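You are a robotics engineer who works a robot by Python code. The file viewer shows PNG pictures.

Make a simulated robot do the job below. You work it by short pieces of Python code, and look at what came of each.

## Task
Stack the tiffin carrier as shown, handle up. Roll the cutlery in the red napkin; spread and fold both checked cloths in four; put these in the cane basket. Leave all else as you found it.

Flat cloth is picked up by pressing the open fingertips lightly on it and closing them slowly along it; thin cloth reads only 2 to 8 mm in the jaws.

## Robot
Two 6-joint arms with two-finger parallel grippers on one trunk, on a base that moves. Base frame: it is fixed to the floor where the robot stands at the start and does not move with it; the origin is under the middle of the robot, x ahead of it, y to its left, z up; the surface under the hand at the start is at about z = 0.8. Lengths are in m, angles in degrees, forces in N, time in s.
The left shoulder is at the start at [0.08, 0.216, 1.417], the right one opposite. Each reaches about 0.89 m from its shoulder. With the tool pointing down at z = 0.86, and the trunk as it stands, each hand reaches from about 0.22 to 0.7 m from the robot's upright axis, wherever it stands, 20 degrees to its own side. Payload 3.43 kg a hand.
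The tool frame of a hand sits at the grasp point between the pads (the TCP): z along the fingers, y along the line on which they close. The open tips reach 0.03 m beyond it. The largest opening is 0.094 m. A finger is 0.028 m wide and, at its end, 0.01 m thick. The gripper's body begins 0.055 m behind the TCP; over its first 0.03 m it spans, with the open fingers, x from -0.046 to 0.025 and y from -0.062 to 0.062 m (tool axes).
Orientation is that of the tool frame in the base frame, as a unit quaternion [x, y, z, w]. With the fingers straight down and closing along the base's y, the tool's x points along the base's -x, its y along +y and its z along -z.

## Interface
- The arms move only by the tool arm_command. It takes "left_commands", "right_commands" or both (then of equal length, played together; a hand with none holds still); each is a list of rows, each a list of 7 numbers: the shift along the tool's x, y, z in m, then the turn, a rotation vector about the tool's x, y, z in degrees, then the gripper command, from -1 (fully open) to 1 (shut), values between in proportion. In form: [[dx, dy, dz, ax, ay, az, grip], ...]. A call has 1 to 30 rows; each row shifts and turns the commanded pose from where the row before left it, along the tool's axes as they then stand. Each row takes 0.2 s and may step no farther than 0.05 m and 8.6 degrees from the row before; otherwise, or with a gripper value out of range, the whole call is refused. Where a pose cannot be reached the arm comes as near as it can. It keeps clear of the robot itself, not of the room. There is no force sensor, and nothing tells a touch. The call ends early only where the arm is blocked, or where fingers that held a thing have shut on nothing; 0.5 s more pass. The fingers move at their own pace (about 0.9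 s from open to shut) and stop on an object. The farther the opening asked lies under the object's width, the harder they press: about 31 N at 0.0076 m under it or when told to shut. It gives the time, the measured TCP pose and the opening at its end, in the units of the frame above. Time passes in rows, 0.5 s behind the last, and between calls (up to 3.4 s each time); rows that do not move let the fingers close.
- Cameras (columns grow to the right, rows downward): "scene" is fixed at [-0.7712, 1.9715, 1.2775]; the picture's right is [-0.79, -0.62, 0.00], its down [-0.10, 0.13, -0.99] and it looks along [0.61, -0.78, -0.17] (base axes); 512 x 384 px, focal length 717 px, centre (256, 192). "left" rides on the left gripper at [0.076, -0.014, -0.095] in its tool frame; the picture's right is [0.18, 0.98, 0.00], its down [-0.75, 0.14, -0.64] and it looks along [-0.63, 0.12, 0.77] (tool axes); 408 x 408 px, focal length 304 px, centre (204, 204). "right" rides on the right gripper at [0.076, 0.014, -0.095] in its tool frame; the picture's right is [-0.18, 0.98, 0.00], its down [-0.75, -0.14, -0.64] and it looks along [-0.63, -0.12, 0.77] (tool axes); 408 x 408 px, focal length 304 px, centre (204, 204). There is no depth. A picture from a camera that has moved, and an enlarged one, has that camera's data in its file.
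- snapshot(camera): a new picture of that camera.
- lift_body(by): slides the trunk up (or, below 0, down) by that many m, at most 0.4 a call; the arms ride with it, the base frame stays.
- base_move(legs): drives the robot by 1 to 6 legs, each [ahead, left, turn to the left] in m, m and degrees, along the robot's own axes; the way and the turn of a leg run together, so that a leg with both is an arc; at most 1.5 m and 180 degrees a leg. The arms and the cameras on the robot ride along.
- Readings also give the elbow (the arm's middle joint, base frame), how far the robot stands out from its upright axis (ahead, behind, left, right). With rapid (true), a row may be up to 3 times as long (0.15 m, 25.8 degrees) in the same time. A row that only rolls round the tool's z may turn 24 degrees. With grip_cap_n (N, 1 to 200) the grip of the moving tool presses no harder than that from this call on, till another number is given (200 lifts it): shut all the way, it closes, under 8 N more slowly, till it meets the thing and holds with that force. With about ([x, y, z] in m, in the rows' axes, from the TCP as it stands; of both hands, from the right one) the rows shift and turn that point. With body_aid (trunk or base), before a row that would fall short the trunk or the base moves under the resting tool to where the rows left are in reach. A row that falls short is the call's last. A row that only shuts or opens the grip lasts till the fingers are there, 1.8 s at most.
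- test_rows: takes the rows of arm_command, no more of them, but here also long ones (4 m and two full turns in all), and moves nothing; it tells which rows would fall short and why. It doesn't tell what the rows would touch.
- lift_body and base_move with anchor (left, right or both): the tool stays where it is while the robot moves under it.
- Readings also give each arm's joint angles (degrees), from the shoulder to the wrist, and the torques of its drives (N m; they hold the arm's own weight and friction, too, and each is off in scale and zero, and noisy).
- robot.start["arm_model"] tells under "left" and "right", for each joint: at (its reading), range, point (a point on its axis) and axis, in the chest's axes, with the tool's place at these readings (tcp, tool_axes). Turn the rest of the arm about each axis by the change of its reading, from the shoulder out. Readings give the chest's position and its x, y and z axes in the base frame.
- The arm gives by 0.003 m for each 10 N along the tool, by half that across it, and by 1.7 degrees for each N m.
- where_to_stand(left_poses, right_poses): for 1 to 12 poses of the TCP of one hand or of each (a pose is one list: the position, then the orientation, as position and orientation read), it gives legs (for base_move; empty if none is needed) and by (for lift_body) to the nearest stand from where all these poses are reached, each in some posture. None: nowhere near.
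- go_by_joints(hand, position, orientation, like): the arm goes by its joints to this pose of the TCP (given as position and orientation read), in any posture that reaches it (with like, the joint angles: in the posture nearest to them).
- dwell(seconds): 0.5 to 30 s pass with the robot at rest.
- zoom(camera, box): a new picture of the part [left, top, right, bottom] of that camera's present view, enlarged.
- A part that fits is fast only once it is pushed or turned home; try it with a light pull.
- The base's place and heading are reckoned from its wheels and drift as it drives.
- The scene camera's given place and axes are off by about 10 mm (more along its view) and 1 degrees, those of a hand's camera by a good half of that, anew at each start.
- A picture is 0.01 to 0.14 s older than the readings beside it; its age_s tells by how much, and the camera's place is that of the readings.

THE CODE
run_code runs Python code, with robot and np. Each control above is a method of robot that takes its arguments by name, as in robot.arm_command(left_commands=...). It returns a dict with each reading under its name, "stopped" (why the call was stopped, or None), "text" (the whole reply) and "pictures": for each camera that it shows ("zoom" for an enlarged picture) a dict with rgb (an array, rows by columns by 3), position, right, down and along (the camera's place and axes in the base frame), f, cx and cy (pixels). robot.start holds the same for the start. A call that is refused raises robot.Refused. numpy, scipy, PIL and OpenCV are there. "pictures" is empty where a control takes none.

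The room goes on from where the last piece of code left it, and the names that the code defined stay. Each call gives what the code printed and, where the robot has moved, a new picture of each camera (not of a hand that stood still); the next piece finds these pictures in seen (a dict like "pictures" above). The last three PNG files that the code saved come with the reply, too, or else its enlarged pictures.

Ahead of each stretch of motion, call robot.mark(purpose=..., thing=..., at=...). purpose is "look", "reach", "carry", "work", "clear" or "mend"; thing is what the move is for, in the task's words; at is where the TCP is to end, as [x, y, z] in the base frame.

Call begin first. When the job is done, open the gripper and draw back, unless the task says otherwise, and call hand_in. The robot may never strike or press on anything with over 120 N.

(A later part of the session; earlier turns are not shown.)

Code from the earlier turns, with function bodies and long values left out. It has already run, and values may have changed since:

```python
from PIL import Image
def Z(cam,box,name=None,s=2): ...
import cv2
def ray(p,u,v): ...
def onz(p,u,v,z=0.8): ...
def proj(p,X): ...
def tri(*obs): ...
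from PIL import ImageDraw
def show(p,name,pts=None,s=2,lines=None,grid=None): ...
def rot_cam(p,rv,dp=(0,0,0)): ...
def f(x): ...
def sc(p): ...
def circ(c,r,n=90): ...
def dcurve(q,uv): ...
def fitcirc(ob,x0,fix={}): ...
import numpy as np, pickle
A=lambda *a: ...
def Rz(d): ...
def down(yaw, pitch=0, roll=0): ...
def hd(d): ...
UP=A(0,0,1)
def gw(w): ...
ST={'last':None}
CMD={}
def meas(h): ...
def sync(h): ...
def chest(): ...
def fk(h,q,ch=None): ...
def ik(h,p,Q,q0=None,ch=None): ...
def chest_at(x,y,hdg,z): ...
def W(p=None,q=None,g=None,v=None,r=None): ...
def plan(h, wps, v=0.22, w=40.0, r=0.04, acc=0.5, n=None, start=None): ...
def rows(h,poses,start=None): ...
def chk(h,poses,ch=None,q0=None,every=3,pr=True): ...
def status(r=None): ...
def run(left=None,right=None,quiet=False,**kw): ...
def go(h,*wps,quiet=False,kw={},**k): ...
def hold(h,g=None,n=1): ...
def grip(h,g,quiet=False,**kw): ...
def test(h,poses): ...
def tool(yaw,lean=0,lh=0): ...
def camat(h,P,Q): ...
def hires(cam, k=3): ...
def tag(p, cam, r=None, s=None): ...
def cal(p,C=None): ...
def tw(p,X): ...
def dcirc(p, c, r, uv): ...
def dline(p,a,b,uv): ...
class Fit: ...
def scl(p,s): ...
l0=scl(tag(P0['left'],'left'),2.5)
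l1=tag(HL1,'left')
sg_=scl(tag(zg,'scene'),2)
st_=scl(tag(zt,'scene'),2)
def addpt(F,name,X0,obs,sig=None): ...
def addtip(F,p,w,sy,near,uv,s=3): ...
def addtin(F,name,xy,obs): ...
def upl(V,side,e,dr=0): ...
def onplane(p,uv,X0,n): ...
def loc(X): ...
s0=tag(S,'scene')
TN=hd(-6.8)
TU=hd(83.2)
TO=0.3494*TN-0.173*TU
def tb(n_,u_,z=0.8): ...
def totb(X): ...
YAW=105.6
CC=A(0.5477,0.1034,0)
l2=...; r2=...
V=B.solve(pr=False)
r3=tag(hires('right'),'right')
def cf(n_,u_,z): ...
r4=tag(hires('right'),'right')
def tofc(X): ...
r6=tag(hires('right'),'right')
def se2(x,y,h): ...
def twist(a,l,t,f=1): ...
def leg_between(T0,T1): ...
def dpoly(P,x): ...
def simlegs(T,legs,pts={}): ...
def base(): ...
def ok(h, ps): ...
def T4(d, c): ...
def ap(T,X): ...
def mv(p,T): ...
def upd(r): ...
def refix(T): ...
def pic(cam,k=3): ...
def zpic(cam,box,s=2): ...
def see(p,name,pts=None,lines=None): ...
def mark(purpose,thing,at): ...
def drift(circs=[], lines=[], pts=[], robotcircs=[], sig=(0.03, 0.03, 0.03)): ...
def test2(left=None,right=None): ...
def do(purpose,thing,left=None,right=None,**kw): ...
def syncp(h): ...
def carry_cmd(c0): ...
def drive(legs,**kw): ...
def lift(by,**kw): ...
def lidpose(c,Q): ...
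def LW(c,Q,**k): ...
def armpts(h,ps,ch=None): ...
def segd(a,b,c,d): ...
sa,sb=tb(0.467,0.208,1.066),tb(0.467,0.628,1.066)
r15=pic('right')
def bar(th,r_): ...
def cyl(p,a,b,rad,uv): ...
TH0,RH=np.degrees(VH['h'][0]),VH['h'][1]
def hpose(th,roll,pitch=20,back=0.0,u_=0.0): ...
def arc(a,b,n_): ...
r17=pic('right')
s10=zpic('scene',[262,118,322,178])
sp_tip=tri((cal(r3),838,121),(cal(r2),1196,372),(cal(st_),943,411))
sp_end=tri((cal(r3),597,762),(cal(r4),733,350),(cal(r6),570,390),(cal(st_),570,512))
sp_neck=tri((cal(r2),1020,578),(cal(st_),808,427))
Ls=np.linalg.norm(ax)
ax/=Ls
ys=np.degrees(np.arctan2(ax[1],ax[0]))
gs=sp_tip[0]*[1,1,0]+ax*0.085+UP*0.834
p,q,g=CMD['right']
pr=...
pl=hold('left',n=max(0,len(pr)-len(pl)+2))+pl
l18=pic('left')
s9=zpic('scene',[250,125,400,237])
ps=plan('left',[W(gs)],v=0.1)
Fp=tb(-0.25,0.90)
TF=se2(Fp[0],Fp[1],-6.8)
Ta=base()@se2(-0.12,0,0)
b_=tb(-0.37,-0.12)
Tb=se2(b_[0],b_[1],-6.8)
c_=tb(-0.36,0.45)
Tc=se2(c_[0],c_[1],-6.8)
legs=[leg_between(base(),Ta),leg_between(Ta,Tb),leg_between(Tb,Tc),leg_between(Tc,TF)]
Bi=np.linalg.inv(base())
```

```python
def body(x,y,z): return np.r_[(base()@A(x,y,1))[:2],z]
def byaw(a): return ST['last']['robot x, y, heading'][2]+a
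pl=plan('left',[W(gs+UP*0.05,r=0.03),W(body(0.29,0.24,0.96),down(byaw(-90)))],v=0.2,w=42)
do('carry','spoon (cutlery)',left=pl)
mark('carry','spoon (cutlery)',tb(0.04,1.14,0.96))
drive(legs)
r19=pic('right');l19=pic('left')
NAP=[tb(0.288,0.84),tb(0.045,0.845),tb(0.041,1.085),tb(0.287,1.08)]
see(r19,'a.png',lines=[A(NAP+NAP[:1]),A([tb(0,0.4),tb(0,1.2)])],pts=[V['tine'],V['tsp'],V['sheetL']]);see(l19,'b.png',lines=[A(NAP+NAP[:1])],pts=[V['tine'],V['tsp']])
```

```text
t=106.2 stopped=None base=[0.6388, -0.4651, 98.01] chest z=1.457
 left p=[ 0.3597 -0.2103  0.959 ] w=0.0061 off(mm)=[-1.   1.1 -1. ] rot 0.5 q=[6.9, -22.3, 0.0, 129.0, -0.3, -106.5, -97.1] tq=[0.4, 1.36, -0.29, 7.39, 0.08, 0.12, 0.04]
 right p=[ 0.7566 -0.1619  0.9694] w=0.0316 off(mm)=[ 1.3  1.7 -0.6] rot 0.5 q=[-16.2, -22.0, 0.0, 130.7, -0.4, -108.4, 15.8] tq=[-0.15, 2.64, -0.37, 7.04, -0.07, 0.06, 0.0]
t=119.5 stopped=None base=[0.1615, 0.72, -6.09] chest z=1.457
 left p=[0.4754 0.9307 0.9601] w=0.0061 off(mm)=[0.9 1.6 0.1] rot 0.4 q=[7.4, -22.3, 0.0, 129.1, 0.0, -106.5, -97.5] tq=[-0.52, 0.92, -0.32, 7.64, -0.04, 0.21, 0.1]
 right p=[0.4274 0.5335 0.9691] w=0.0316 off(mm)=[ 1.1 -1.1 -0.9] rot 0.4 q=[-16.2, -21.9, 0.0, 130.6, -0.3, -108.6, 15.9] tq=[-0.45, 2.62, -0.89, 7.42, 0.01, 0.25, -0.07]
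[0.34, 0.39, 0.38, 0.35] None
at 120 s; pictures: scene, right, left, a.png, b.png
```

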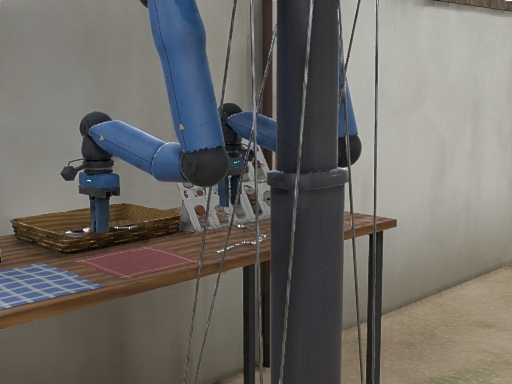

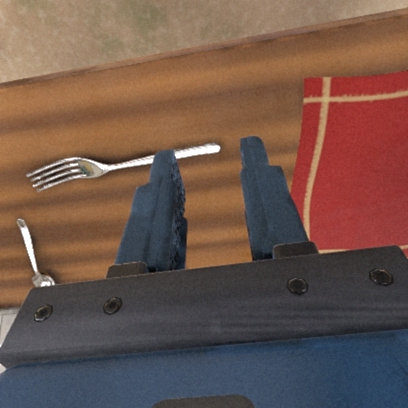

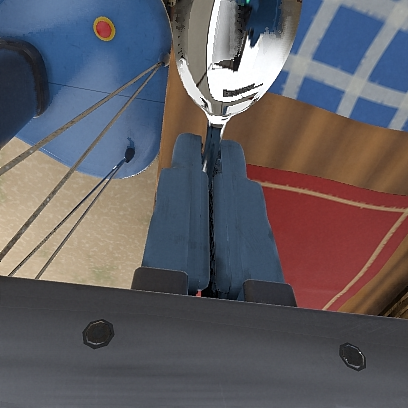

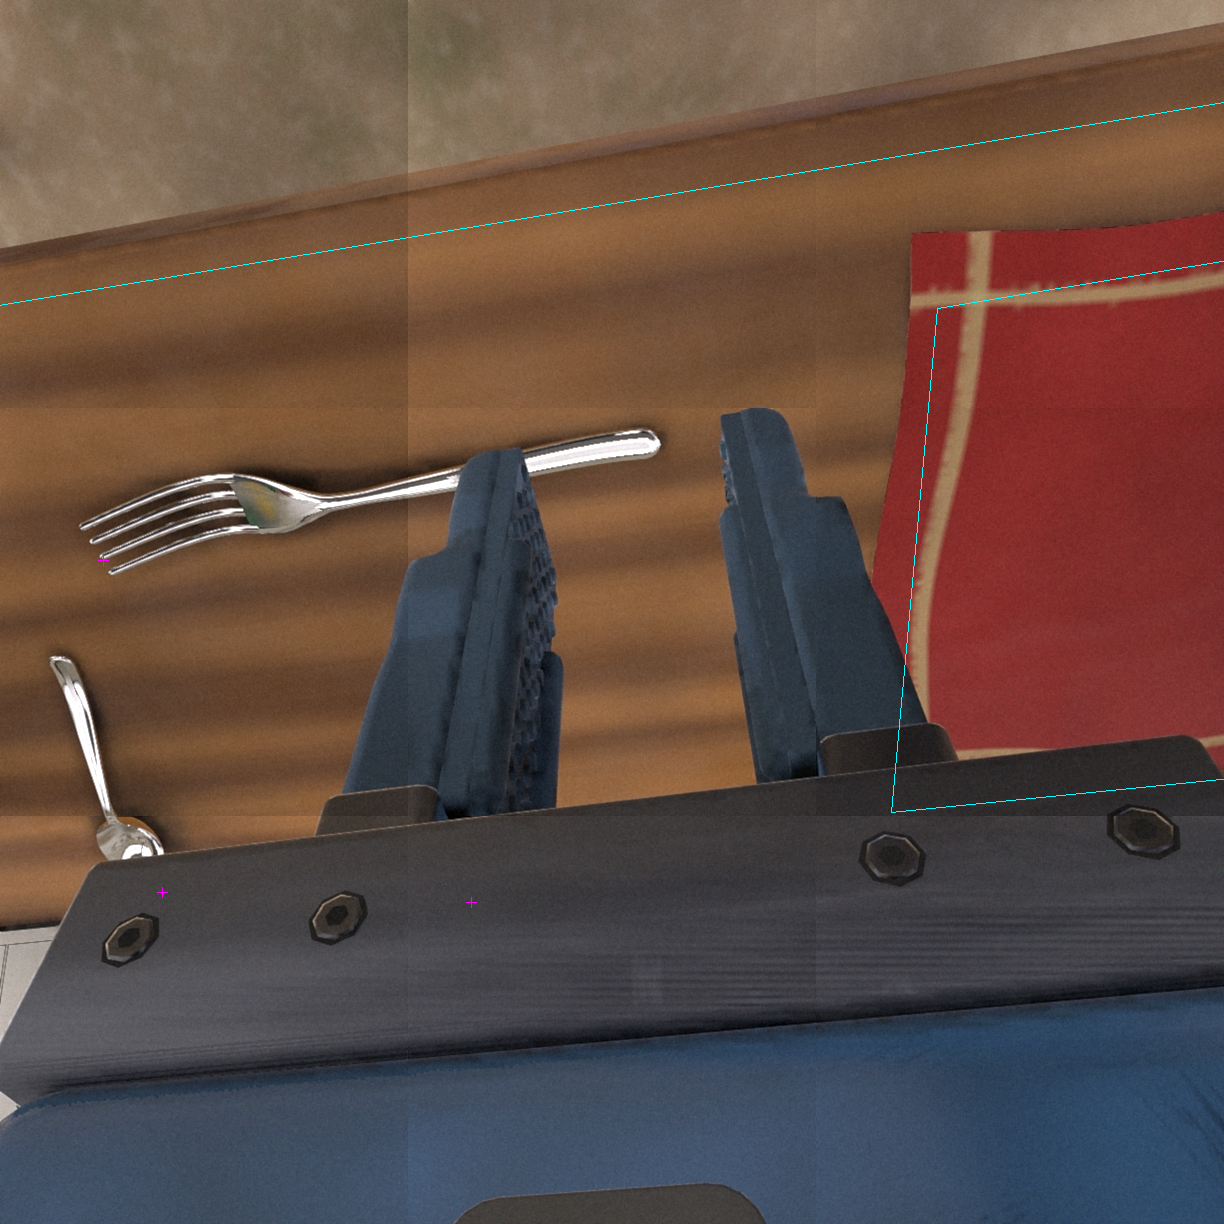

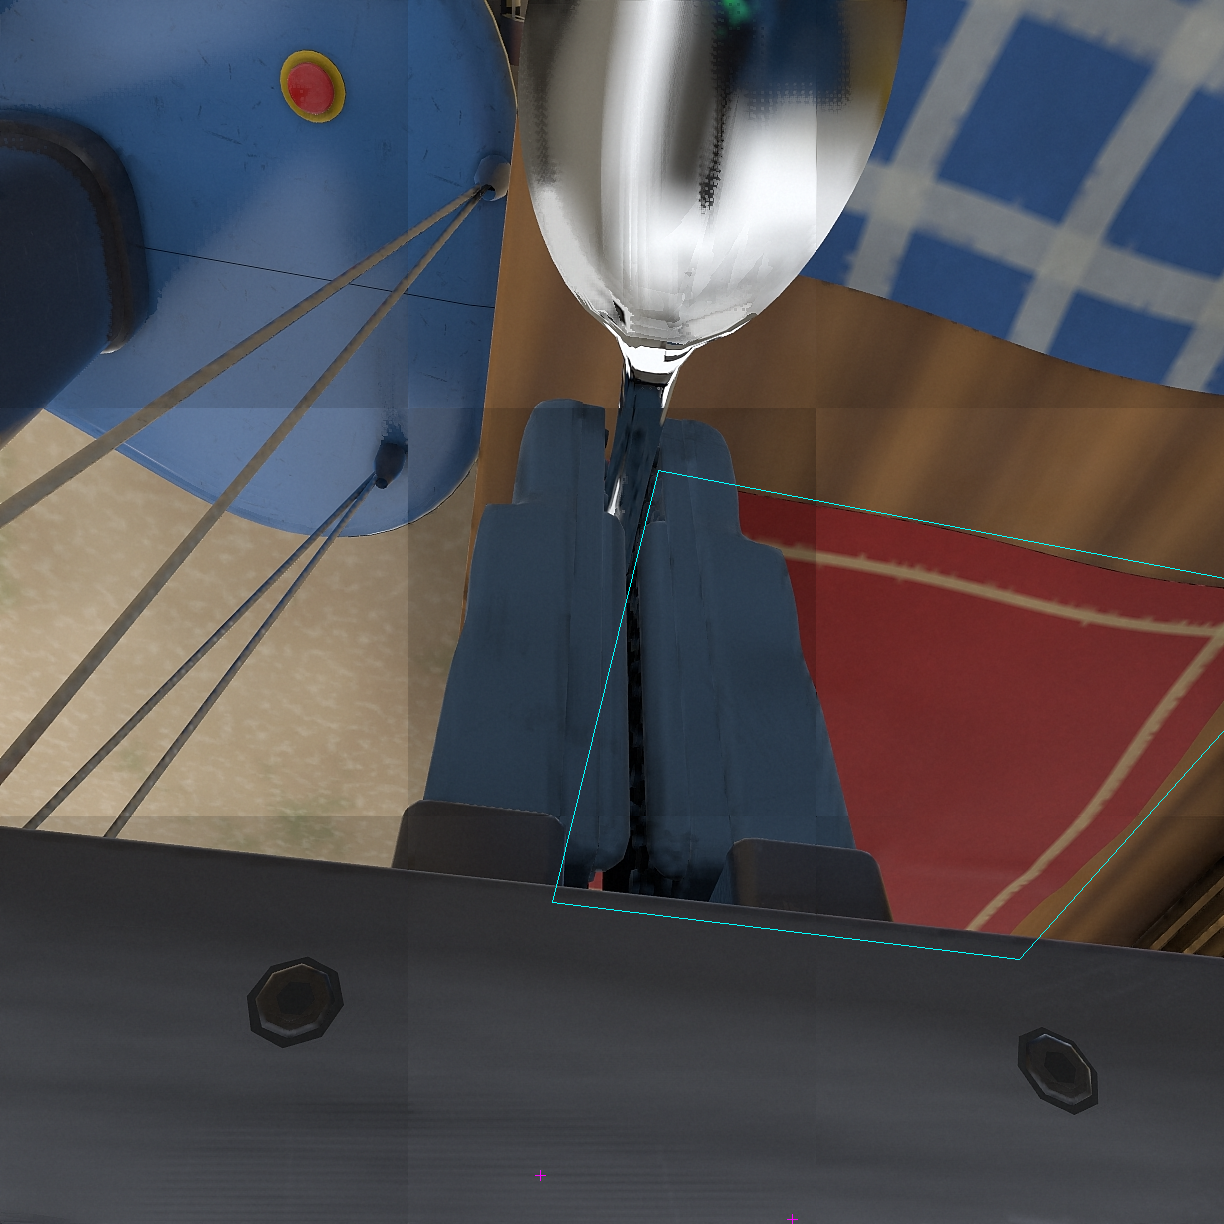

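```python
T=drift(pts=[(r19,V['tine'],(81,527)),(r19,V['tine4'],(110,573))],lines=[(r19,tb(0,0.4),tb(0,1.0),[(0,252),(600,143),(1224,28)]),(l19,tb(0,0.8),tb(0,1.3),[(513,180),(465,590)])])
refix(T);r19=mv(r19,T);l19=mv(l19,T);sync('left');sync('right');print(ST['last']['robot x, y, heading'],totb(body(0,0,0)))
fk_end=tri((cal(r19),660,441),(cal(l2),1193,412),(cal(sg_),155,630));fk_neck=tri((cal(r19),335,502),(cal(sg_),500,522))
ts_end=tri((cal(r19),58,657),(cal(l0),276,473),(cal(r17),537,375));ts_neck=tri((cal(r19),112,818),(cal(l0),206,635),(cal(r17),358,361),(cal(l1),178,520))
for k,x in dict(fk_end=fk_end,fk_neck=fk_neck,ts_end=ts_end,ts_neck=ts_neck).items(): print(k,totb(x[0]),np.round(x[1],4))
print('tines',totb((V['tine']+V['tine4'])/2),'tsp tip',totb(V['tsp']))
print('napkin near right',totb(onz(cal(r19),911,234,0.801)),[totb(onz(cal(r19),*uv,0.801)).round(3) for uv in [(1100,227),(1220,213),(875,580)]],[totb(onz(cal(l19),*uv,0.801)).round(3) for uv in [(745,491),(1000,538),(1220,587),(1220,712),(1012,932)]],'far right',totb(onz(cal(l2),624,854,0.801)))
def topview(p,n0,n1,u0,u1,z=0.801,res=0.0005):
    # the picture laid onto the table plane: up = away from the robot, left = left
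    nn,uu=np.meshgrid(np.arange(n1,n0,-res),np.arange(u1,u0,-res),indexing='ij')
    X=TO+nn[...,None]*TN+uu[...,None]*TU+z*UP;c=cal(p);uv=proj(c,X.reshape(-1,3)).reshape(*nn.shape,2).astype(np.float32)
    im=cv2.remap(p['rgb'],uv[...,0]-0.5,uv[...,1]-0.5,cv2.INTER_LINEAR);im[((X-c['position'])@c['along'])<0]=0
    return im
def gridsave(im,name,n0,n1,u0,u1,res=0.0005,step=0.05,pts=[]):
    I=Image.fromarray(im);d=ImageDraw.Draw(I)
    for n_ in np.arange(np.ceil(n0/step)*step,n1,step):
        y=(n1-n_)/res;d.text((2,y-10),'%.2f'%n_,fill=(255,255,0))
        for u_ in np.arange(np.ceil(u0/step)*step,u1,step):
            x=(u1-u_)/res;d.line([x-4,y,x+4,y],fill=(0,255,255));d.line([x,y-4,x,y+4],fill=(0,255,255))
    for u_ in np.arange(np.ceil(u0/step)*step,u1,step): d.text(((u1-u_)/res-10,2),'%.2f'%u_,fill=(255,255,0))
    for n_,u_ in pts: x,y=(u1-u_)/res,(n1-n_)/res;d.ellipse([x-4,y-4,x+4,y+4],outline=(255,0,255))
    I.save(name)
def top(p,name,box,z=0.801,res=0.0005,pts=[]): gridsave(topview(p,*box,z,res),name,*box,res,pts=pts)
top(r15,'a.png',(-0.02,0.40,0.75,1.5),res=0.0007)
s19=zpic('scene',[0,200,210,330]);top(s19,'b.png',(-0.02,0.40,0.75,1.35),res=0.0007)
```

```text
d [ 0.0148 -0.0017 -0.0014] +- [0.0008 0.0008 0.0027]
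{'l0': 1.2, 'l1': 0.7, 'p0': 0.4, 'p1': 0.2}
[0.1765, 0.7189, -6.18] [-0.2593  0.9077  0.    ]
fk_end [0.0925 0.757  0.8018] [0.0019 0.0008 0.0013]
fk_neck [0.0903 0.6449 0.8114] [0.0008 0.0008]
ts_end [0.1475 0.5051 0.8016] [0.0021 0.0005 0.0021]
ts_neck [0.2355 0.4872 0.8122] [0.0012 0.0004 0.0012 0.001 ]
tines [0.0917 0.5623 0.8193] tsp tip [0.2841 0.4804 0.8082]
napkin near right [0.0361 0.8358 0.801 ] [array([0.043, 0.889, 0.801]), array([0.044, 0.922, 0.801]), array([0.161, 0.829, 0.801])] [array([0.085, 1.084, 0.801]), array([0.172, 1.082, 0.801]), array([0.256, 1.078, 0.801]), array([0.293, 1.023, 0.801]), array([0.286, 0.864, 0.801])] far right [0.2894 0.8292 0.801 ]
at 120 s; pictures: a.png, b.png
```

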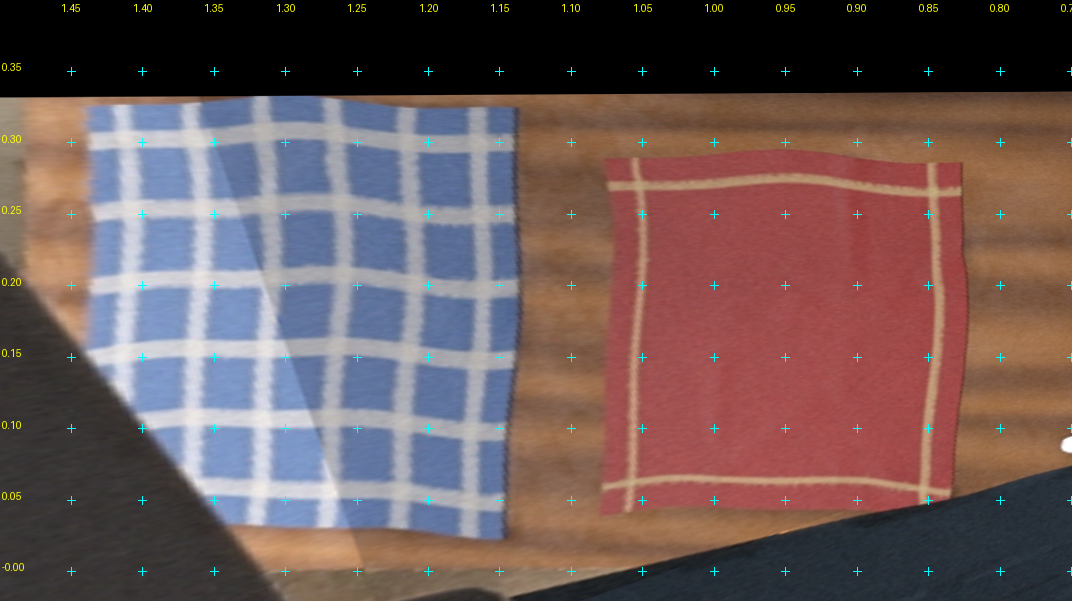

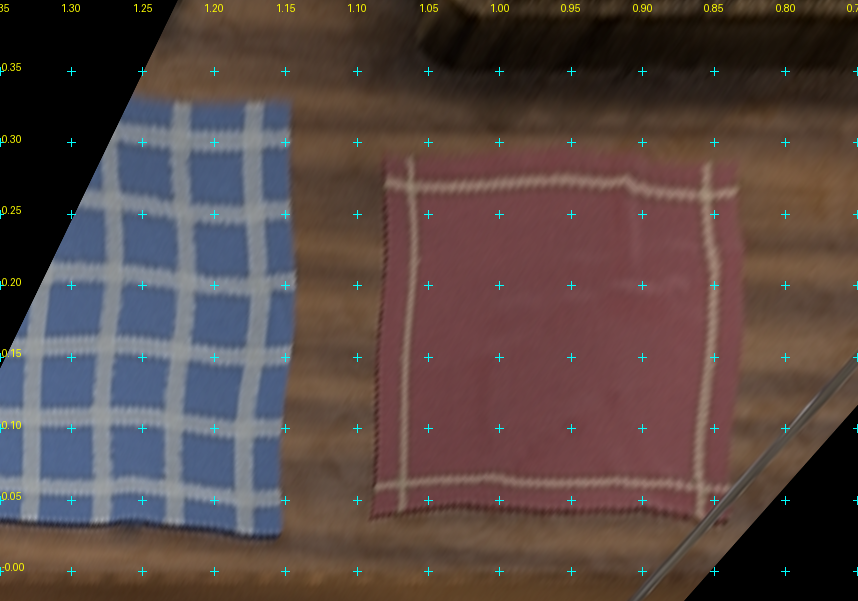

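```python
QLs=down(-96.8);QRs=down(83.2)
ps_=tb(0.118,0.967,0.8365);gf=tb(0.091,0.658,0.834)
pl=plan('left',[W(ps_+UP*0.04,QLs,r=0.025),W(ps_,v=0.07)],v=0.2)
pr=plan('right',[W(gf+UP*0.05,QRs,g=gw(0.028),r=0.01),W(gf+UP*0.04)],v=0.2,w=42)
do('carry','spoon (cutlery)',left=pl,right=pr,lead='left')
r20=pic('right');l20=pic('left');see(r20,'a.png',pts=[fk_neck[0],fk_end[0]]);top(l20,'b.png',(0,0.35,0.8,1.15))
s20=zpic('scene',[60,205,210,300]);see(s20,'c.png')
```

```text
t=122.7 stopped=None base=[0.1765, 0.7189, -6.18] chest z=1.457
 left p=[0.5592 0.7348 0.8367] w=0.0061 off(mm)=[1.1 1.7 0.2] rot 0.2 q=[-28.2, -2.1, 0.0, 89.4, 0.0, -87.1, -62.4] tq=[0.03, 7.18, -0.08, 7.06, 0.09, 0.14, 0.05]
 right p=[0.4945 0.4306 0.8745] w=0.0286 off(mm)=[-0.2  1.2  0.5] rot 0.2 q=[8.3, -13.6, 0.0, 107.2, 0.0, -93.8, -97.3] tq=[-0.51, 4.58, -1.36, 7.92, -0.12, 0.24, -0.02]
at 123 s; pictures: scene, right, left, a.png, b.png, c.png
```

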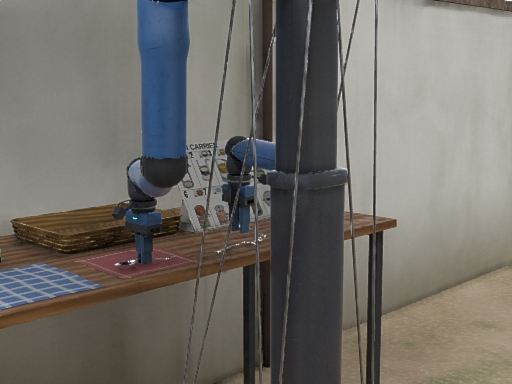

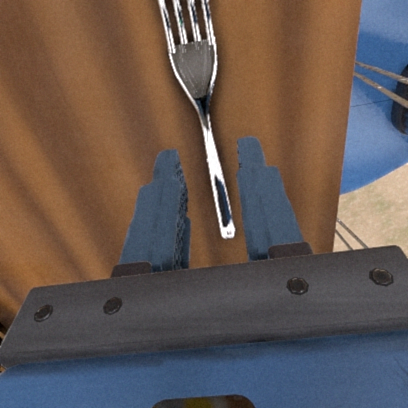

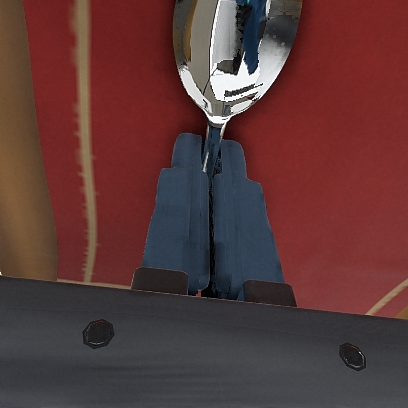

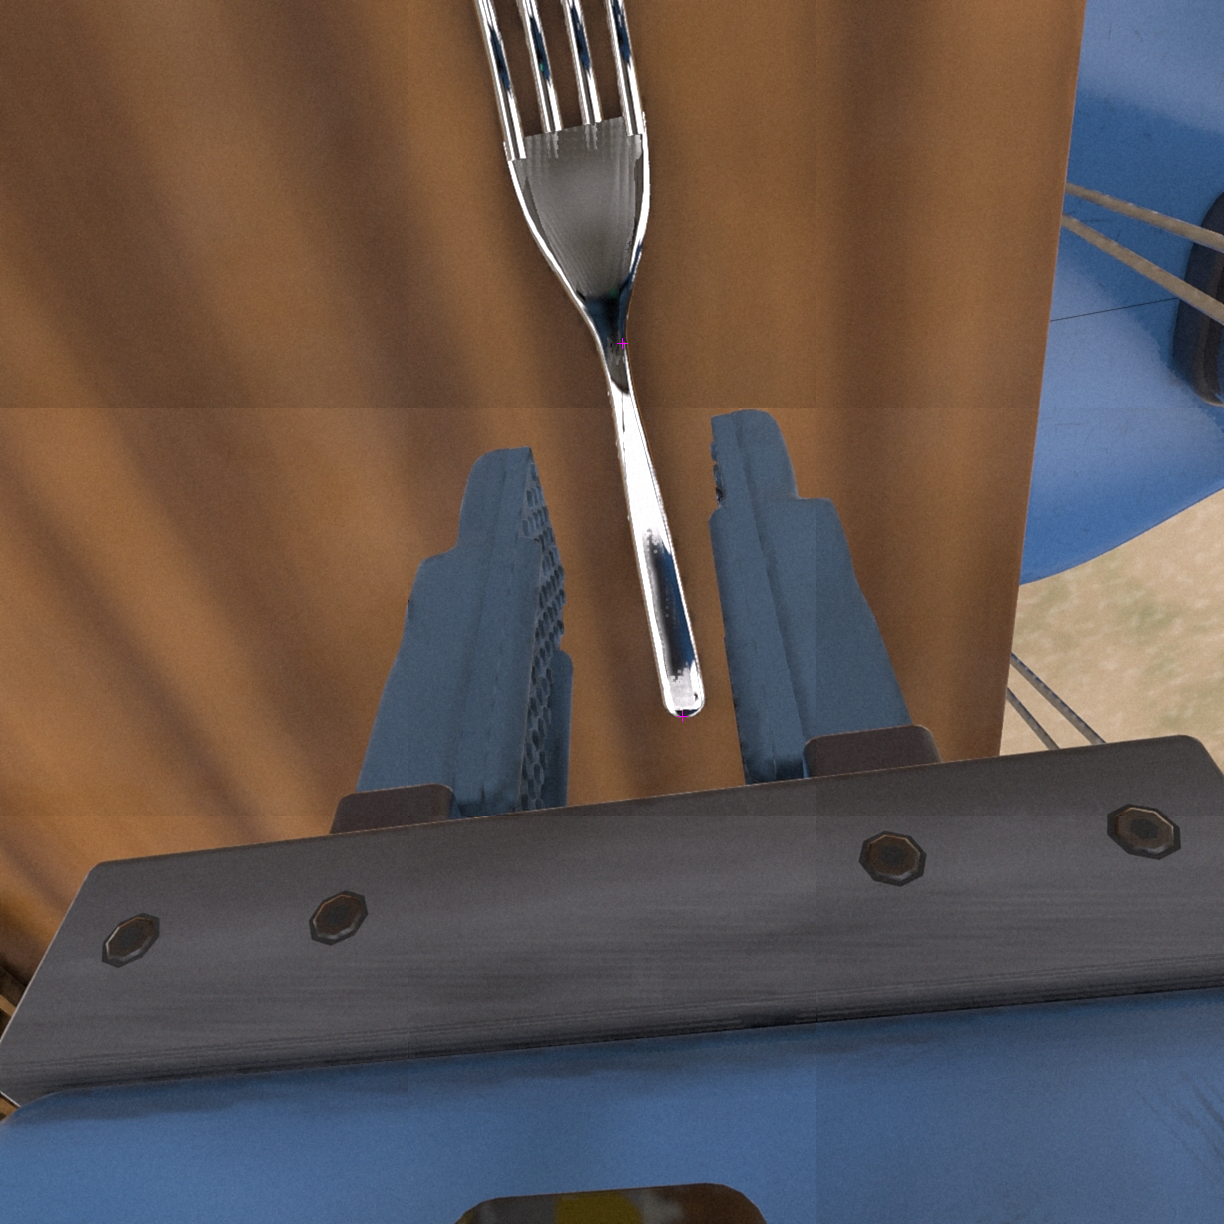

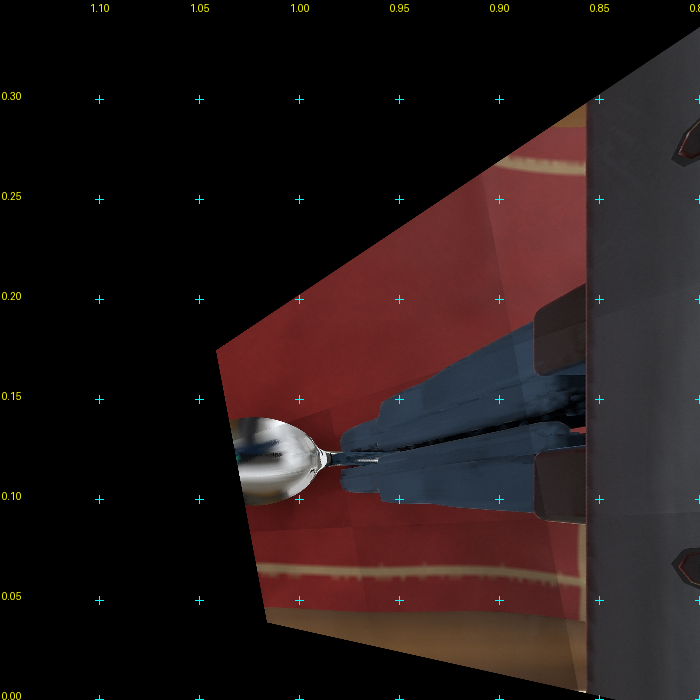

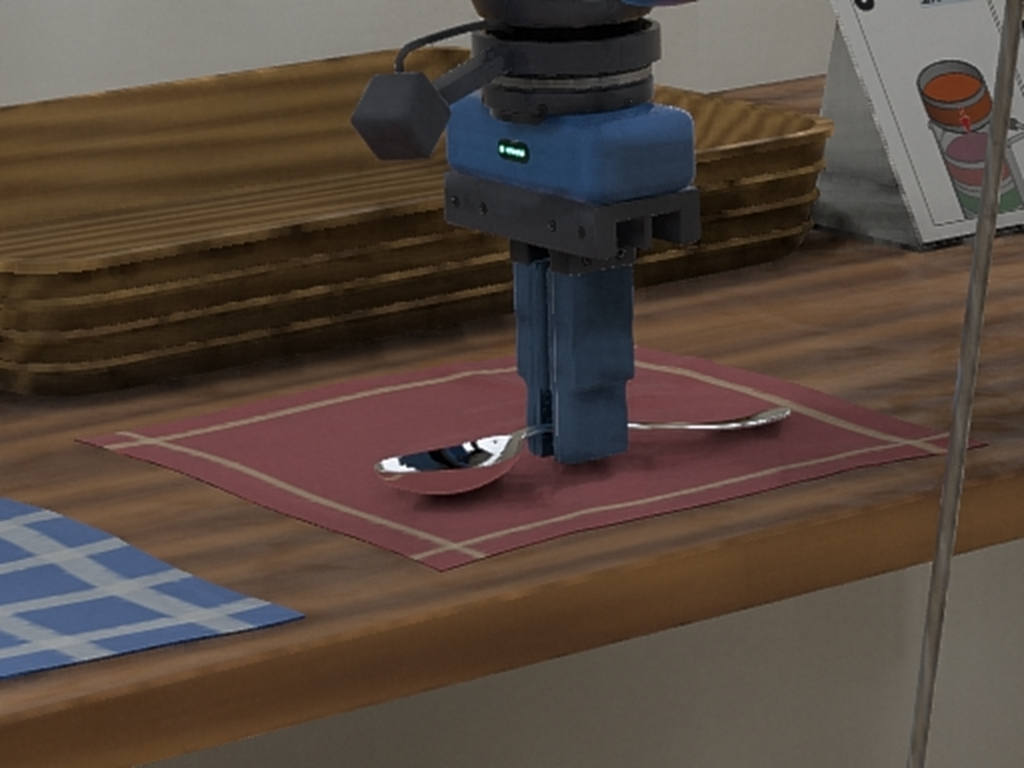

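```python
syncp('left');syncp('right')
pl=plan('left',[W(CMD['left'][0]-UP*0.002)],v=0.03);pr=plan('right',[W(gf+0.001*TN)],v=0.1)
do('reach','fork (cutlery)',left=pl,right=pr,quiet=True)
run(left=hold('left',gw(0.02)),right=hold('right',1.0),grip_cap_n=20)
pf=tb(0.142,0.956,0.836);Qf=down(81)
pl=plan('left',[W(CMD['left'][0]+UP*0.04,r=0.02),W(tb(0.07,1.17,0.92),g=gw(0.03))],v=0.22)
pr=plan('right',[W(gf+UP*0.045,r=0.025),W(pf+UP*0.045,Qf,r=0.03),W(pf,v=0.07)],v=0.2)
do('carry','fork (cutlery)',left=pl,right=pr)
r21=pic('right');l21=pic('left');see(r21,'a.png');see(l21,'b.png')
s21=zpic('scene',[60,205,210,300]);see(s21,'c.png')
```

```text
t=125.1 stopped=None base=[0.1765, 0.7189, -6.18] chest z=1.457
 left p=[0.5593 0.7349 0.8344] w=0.0201 off(mm)=[ 0.1  0.1 -0.3] rot 0.2 q=[-28.2, -2.1, 0.0, 88.9, 0.0, -86.7, -62.4] tq=[0.15, 7.11, -0.1, 7.19, 0.15, 0.13, 0.05]
 right p=[0.4964 0.4298 0.8343] w=0.0065 off(mm)=[0.7 0.5 0.3] rot 0.3 q=[8.3, -12.5, 0.0, 99.0, 0.0, -86.7, -97.3] tq=[0.81, 5.32, -1.38, 7.21, -0.15, 0.15, -0.12]
t=128.3 stopped=None base=[0.1765, 0.7189, -6.18] chest z=1.457
 left p=[0.5341 0.9407 0.9196] w=0.0309 off(mm)=[-0.4  0.4 -0.4] rot 0.3 q=[9.5, -15.8, 0.0, 117.1, 0.2, -101.3, -100.1] tq=[-0.01, 3.27, 0.06, 7.23, 0.09, 0.17, 0.07]
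 right p=[0.5817 0.7195 0.8353] w=0.0065 off(mm)=[ 1.   0.2 -0.7] rot 0.3 q=[-38.5, 10.4, 0.0, 74.1, 0.1, -84.8, -48.5] tq=[-0.39, 11.62, -1.0, 7.39, -0.2, 0.17, 0.02]
at 128 s; pictures: scene, right, left, a.png, b.png, c.png
```

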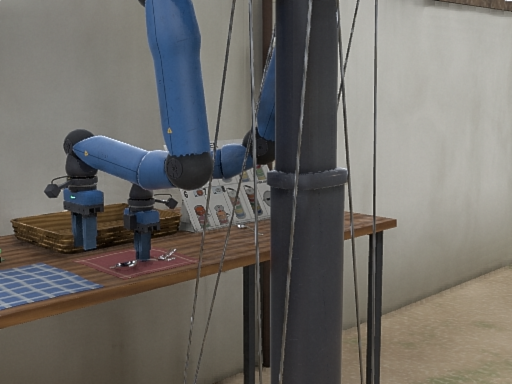

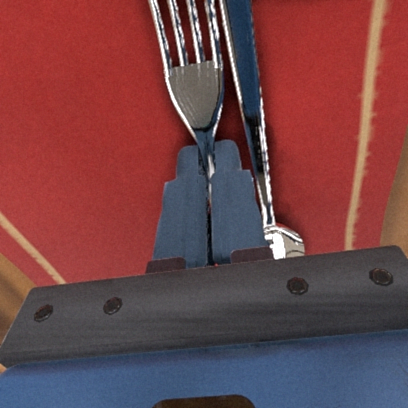

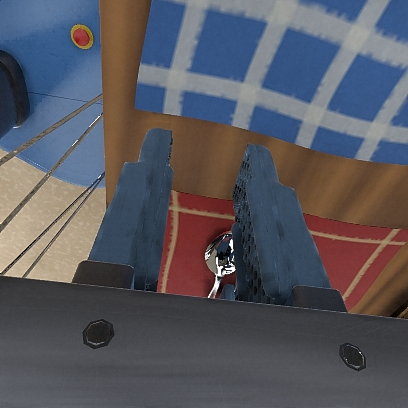

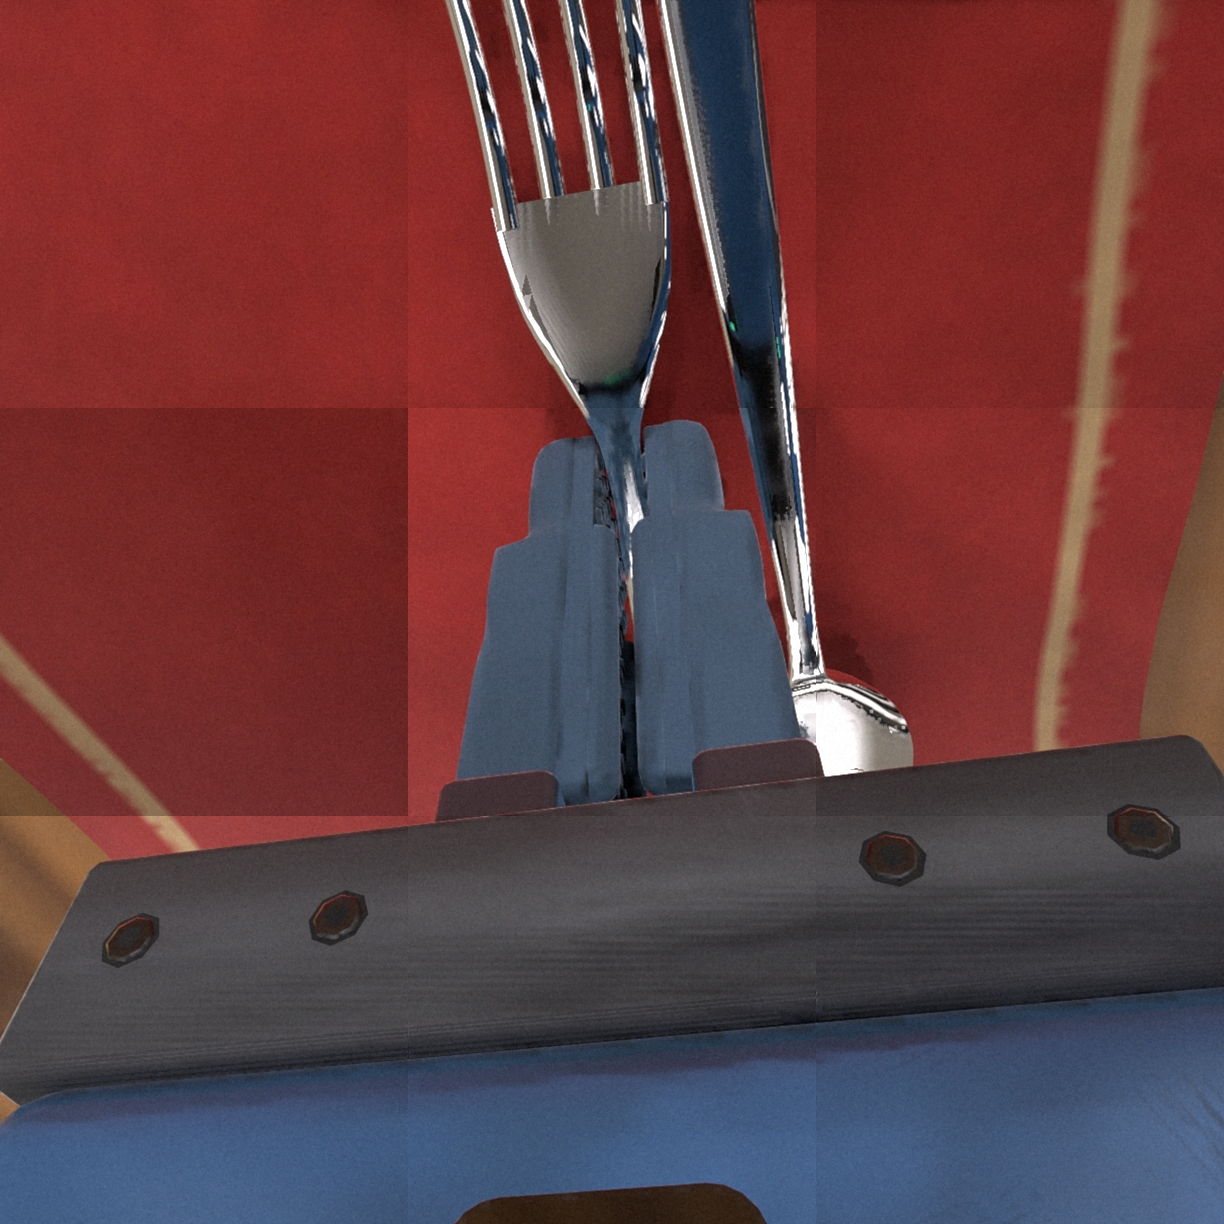

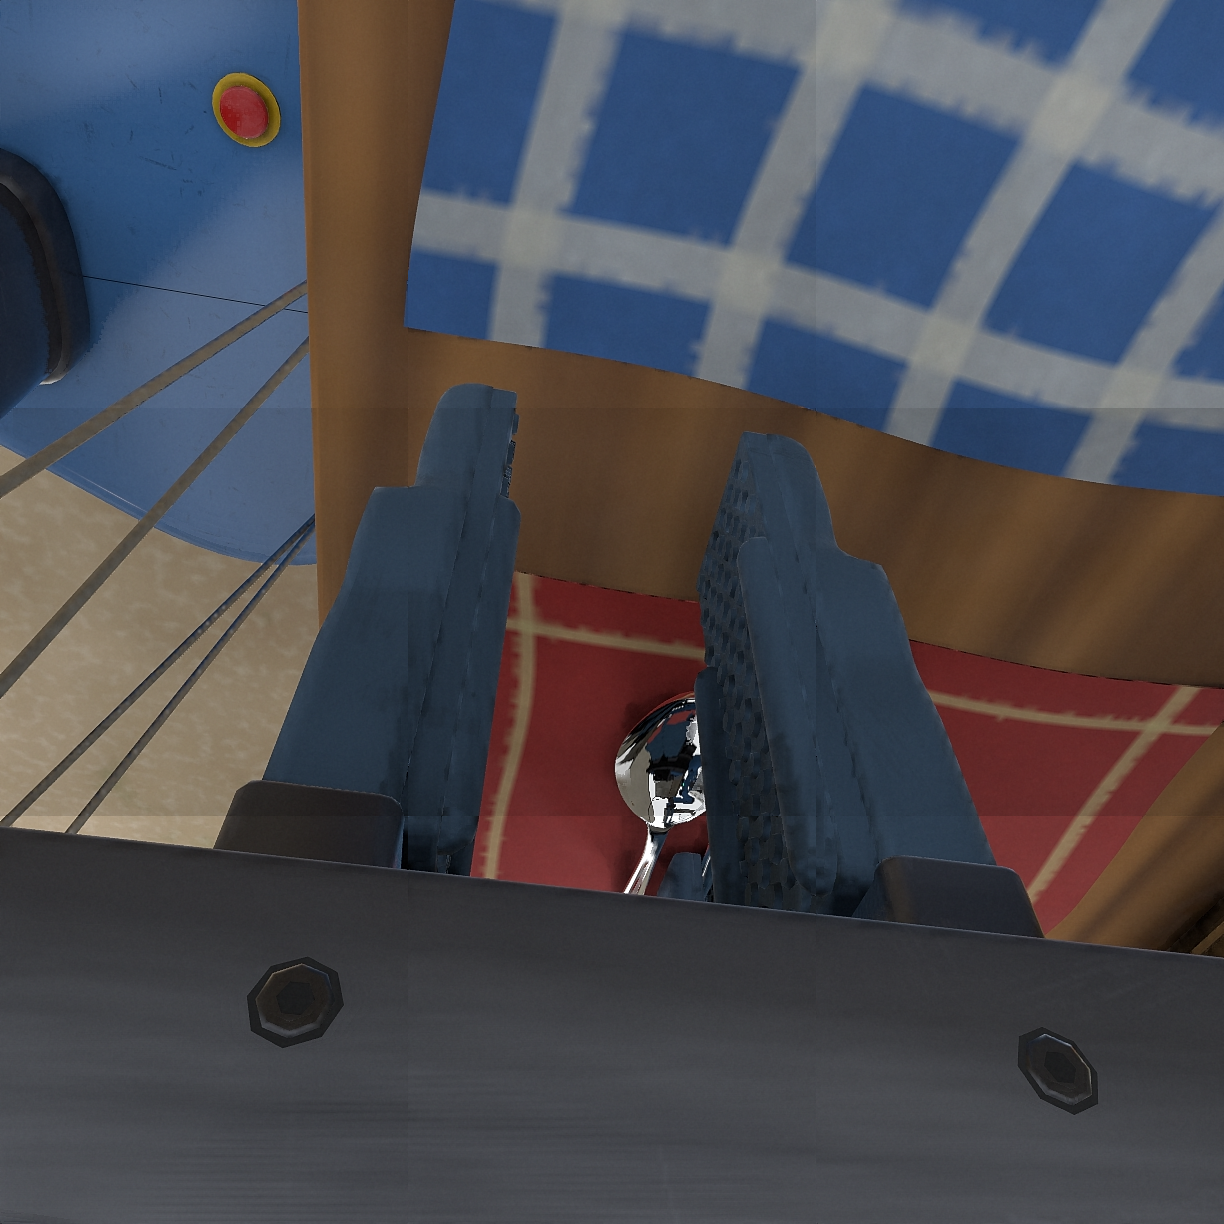

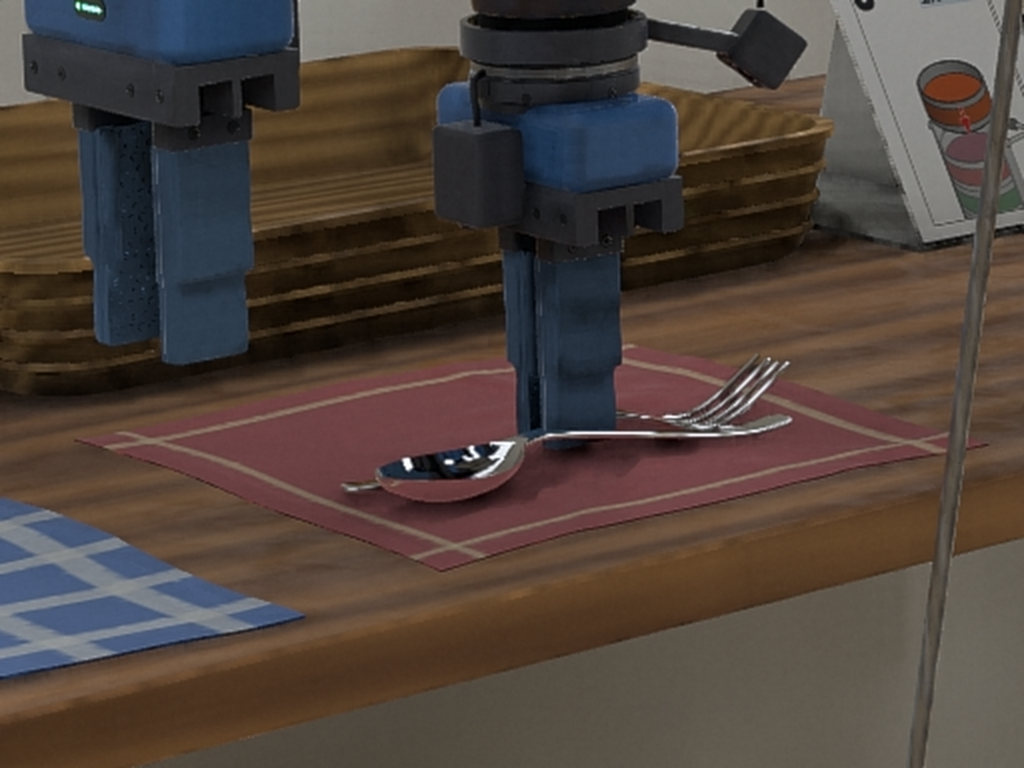

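```python
mark('clear','fork (cutlery)',pf+UP*0.04);grip('right',gw(0.015),quiet=True)
gt=tb(0.216,0.4915,0.836);Qt=down(-17)
pr=plan('right',[W(CMD['right'][0]+UP*0.045,r=0.025),W(tb(0.19,0.56,0.89),down(-5),g=gw(0.026),r=0.04),W(gt+UP*0.03,Qt)],v=0.24,w=42)
do('reach','teaspoon (cutlery)',right=pr)
r22=pic('right');see(r22,'a.png',pts=[ts_neck[0],ts_end[0],V['tsp']])
s21=zpic('scene',[60,205,210,300]);see(s21,'c.png')
```

```text
t=132.3 stopped=None base=[0.1765, 0.7189, -6.18] chest z=1.457
 left p=[0.5341 0.9406 0.9196] w=0.0309 off(mm)=[-0.4  0.3 -0.4] rot 0.3 q=[9.5, -15.8, 0.0, 117.1, 0.2, -101.3, -100.1] tq=[0.1, 3.42, -0.3, 6.95, 0.09, 0.15, 0.08]
 right p=[0.5984 0.2491 0.8666] w=0.0265 off(mm)=[-0.7 -0.2  0.6] rot 0.4 q=[28.0, 14.2, 0.0, 74.7, -0.3, -88.9, -16.8] tq=[0.0, 14.15, -0.74, 8.09, -0.17, 0.16, -0.04]
at 132 s; pictures: scene, right, a.png, c.png
```

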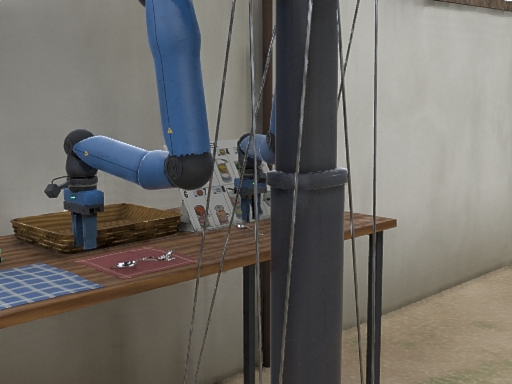

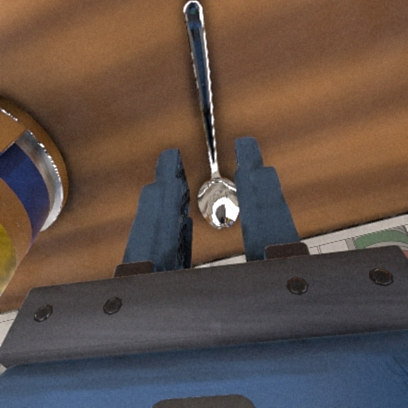

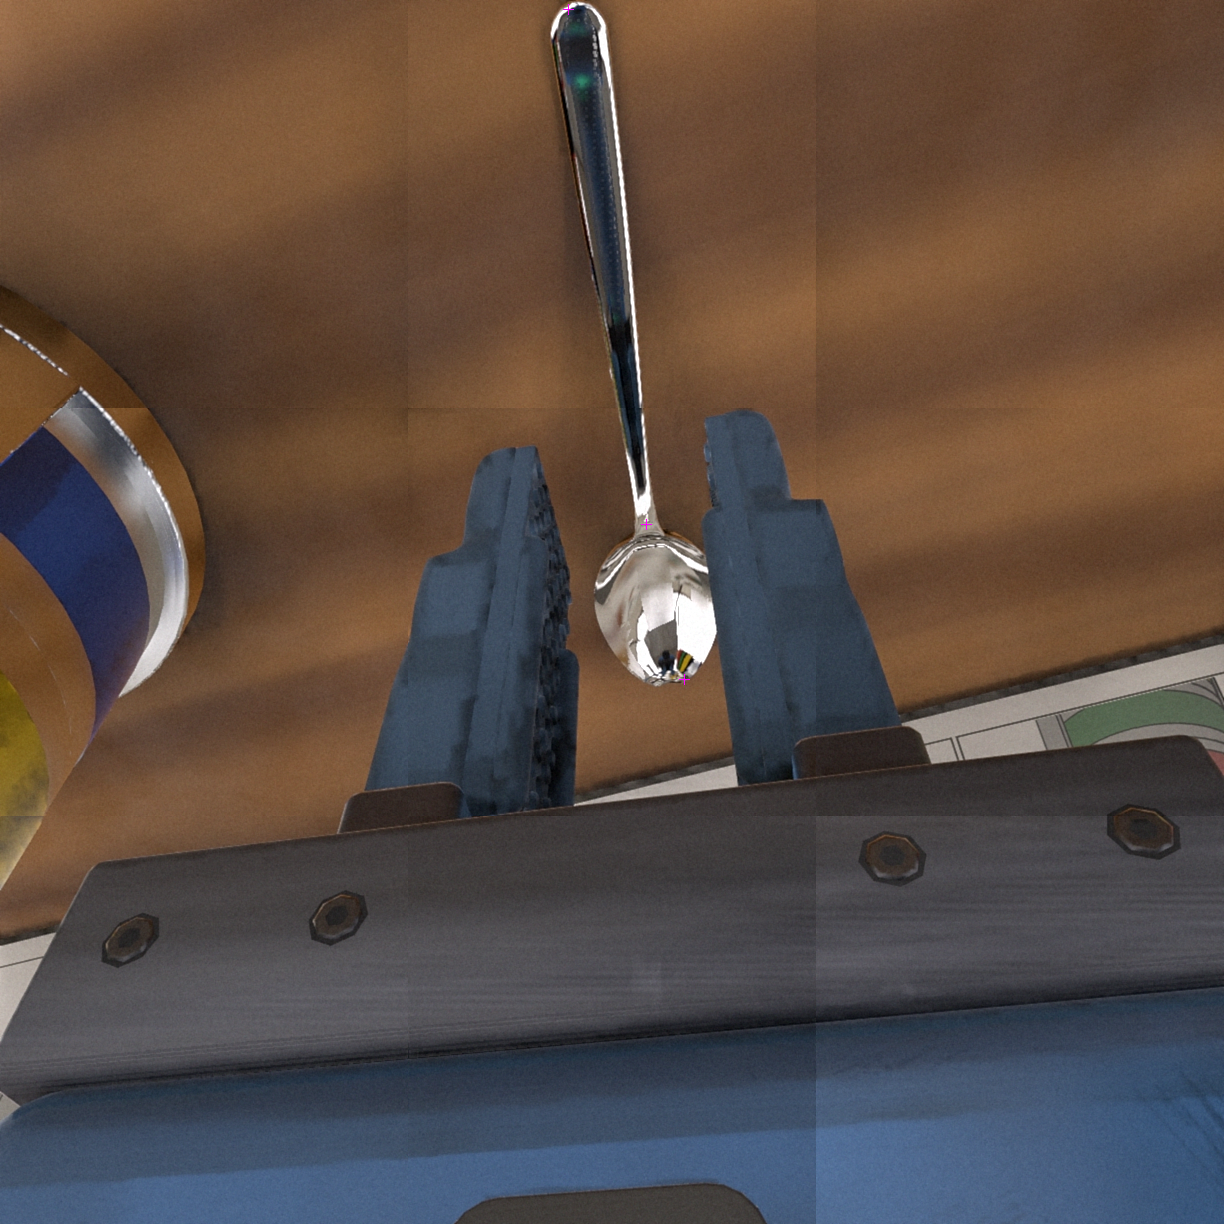

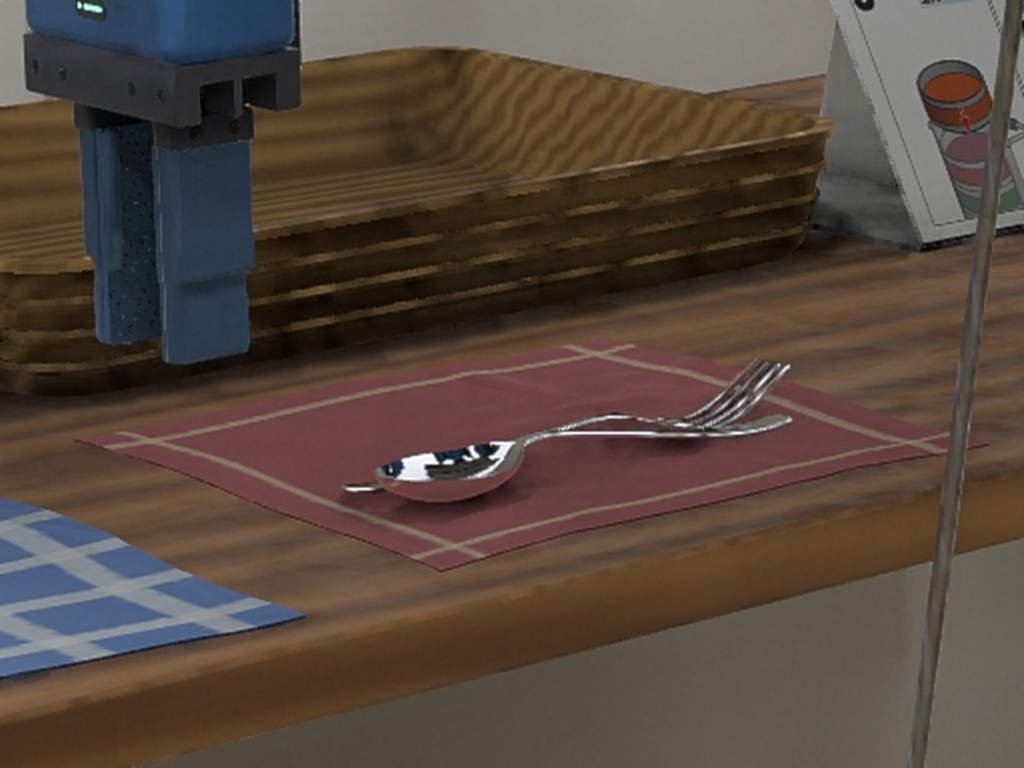

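```python
syncp('right')
ps=plan('right',[W(gt)],v=0.1);do('reach','teaspoon (cutlery)',right=ps+[(ps[-1][0],ps[-1][1],1.0)],grip_cap_n=20)
bn=tri((cal(r21),808,678),(cal(l21),660,829),(cal(s21),520,441));print('big neck',totb(bn[0]),bn[1])
pt=tb(totb(bn[0])[0]+0.002,totb(bn[0])[1]-0.014,0.848);Qp=down(86.5);print(totb(pt))
pr=plan('right',[W(gt+UP*0.04+0.01*TU,r=0.025),W(tb(0.19,0.60,0.885),down(0),r=0.04),W(pt+UP*0.035,Qp,r=0.025),W(pt,v=0.06)],v=0.22,w=42)
do('carry','teaspoon (cutlery)',right=pr)
r23=pic('right');see(r23,'a.png')
s21=zpic('scene',[90,225,180,285]);see(s21,'c.png')
```

```text
t=135.0 stopped=None base=[0.1765, 0.7189, -6.18] chest z=1.457
 left p=[0.534  0.9406 0.9197] w=0.0309 off(mm)=[-0.5  0.3 -0.3] rot 0.3 q=[9.5, -15.8, 0.0, 117.1, 0.2, -101.3, -100.1] tq=[-0.11, 2.88, -0.27, 7.26, 0.09, 0.14, 0.05]
 right p=[0.5996 0.2494 0.8356] w=0.0054 off(mm)=[ 0.5  0.1 -0.4] rot 0.4 q=[27.9, 15.4, 0.0, 67.2, -0.4, -82.7, -16.6] tq=[-0.38, 14.33, -0.41, 7.06, -0.11, 0.26, 0.02]
big neck [0.1186 0.9966 0.8156] [0.0009569176369316001, 0.0007373504499857071, 0.0013794832567524027]
[0.1206 0.9826 0.848 ]
t=139.2 stopped=None base=[0.1765, 0.7189, -6.18] chest z=1.457
 left p=[0.5341 0.9407 0.9197] w=0.0309 off(mm)=[-0.4  0.4 -0.3] rot 0.3 q=[9.5, -15.8, 0.0, 117.1, 0.2, -101.3, -100.1] tq=[0.06, 3.01, -0.15, 7.21, 0.08, 0.2, 0.03]
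 right p=[0.5649 0.749  0.8476] w=0.0054 off(mm)=[ 2.3  0.7 -0.4] rot 0.6 q=[-43.3, 10.6, 0.0, 76.2, -0.1, -87.1, -48.9] tq=[-0.19, 11.92, -1.58, 6.8, -0.06, 0.15, -0.03]
at 139 s; pictures: scene, right, a.png, c.png
```

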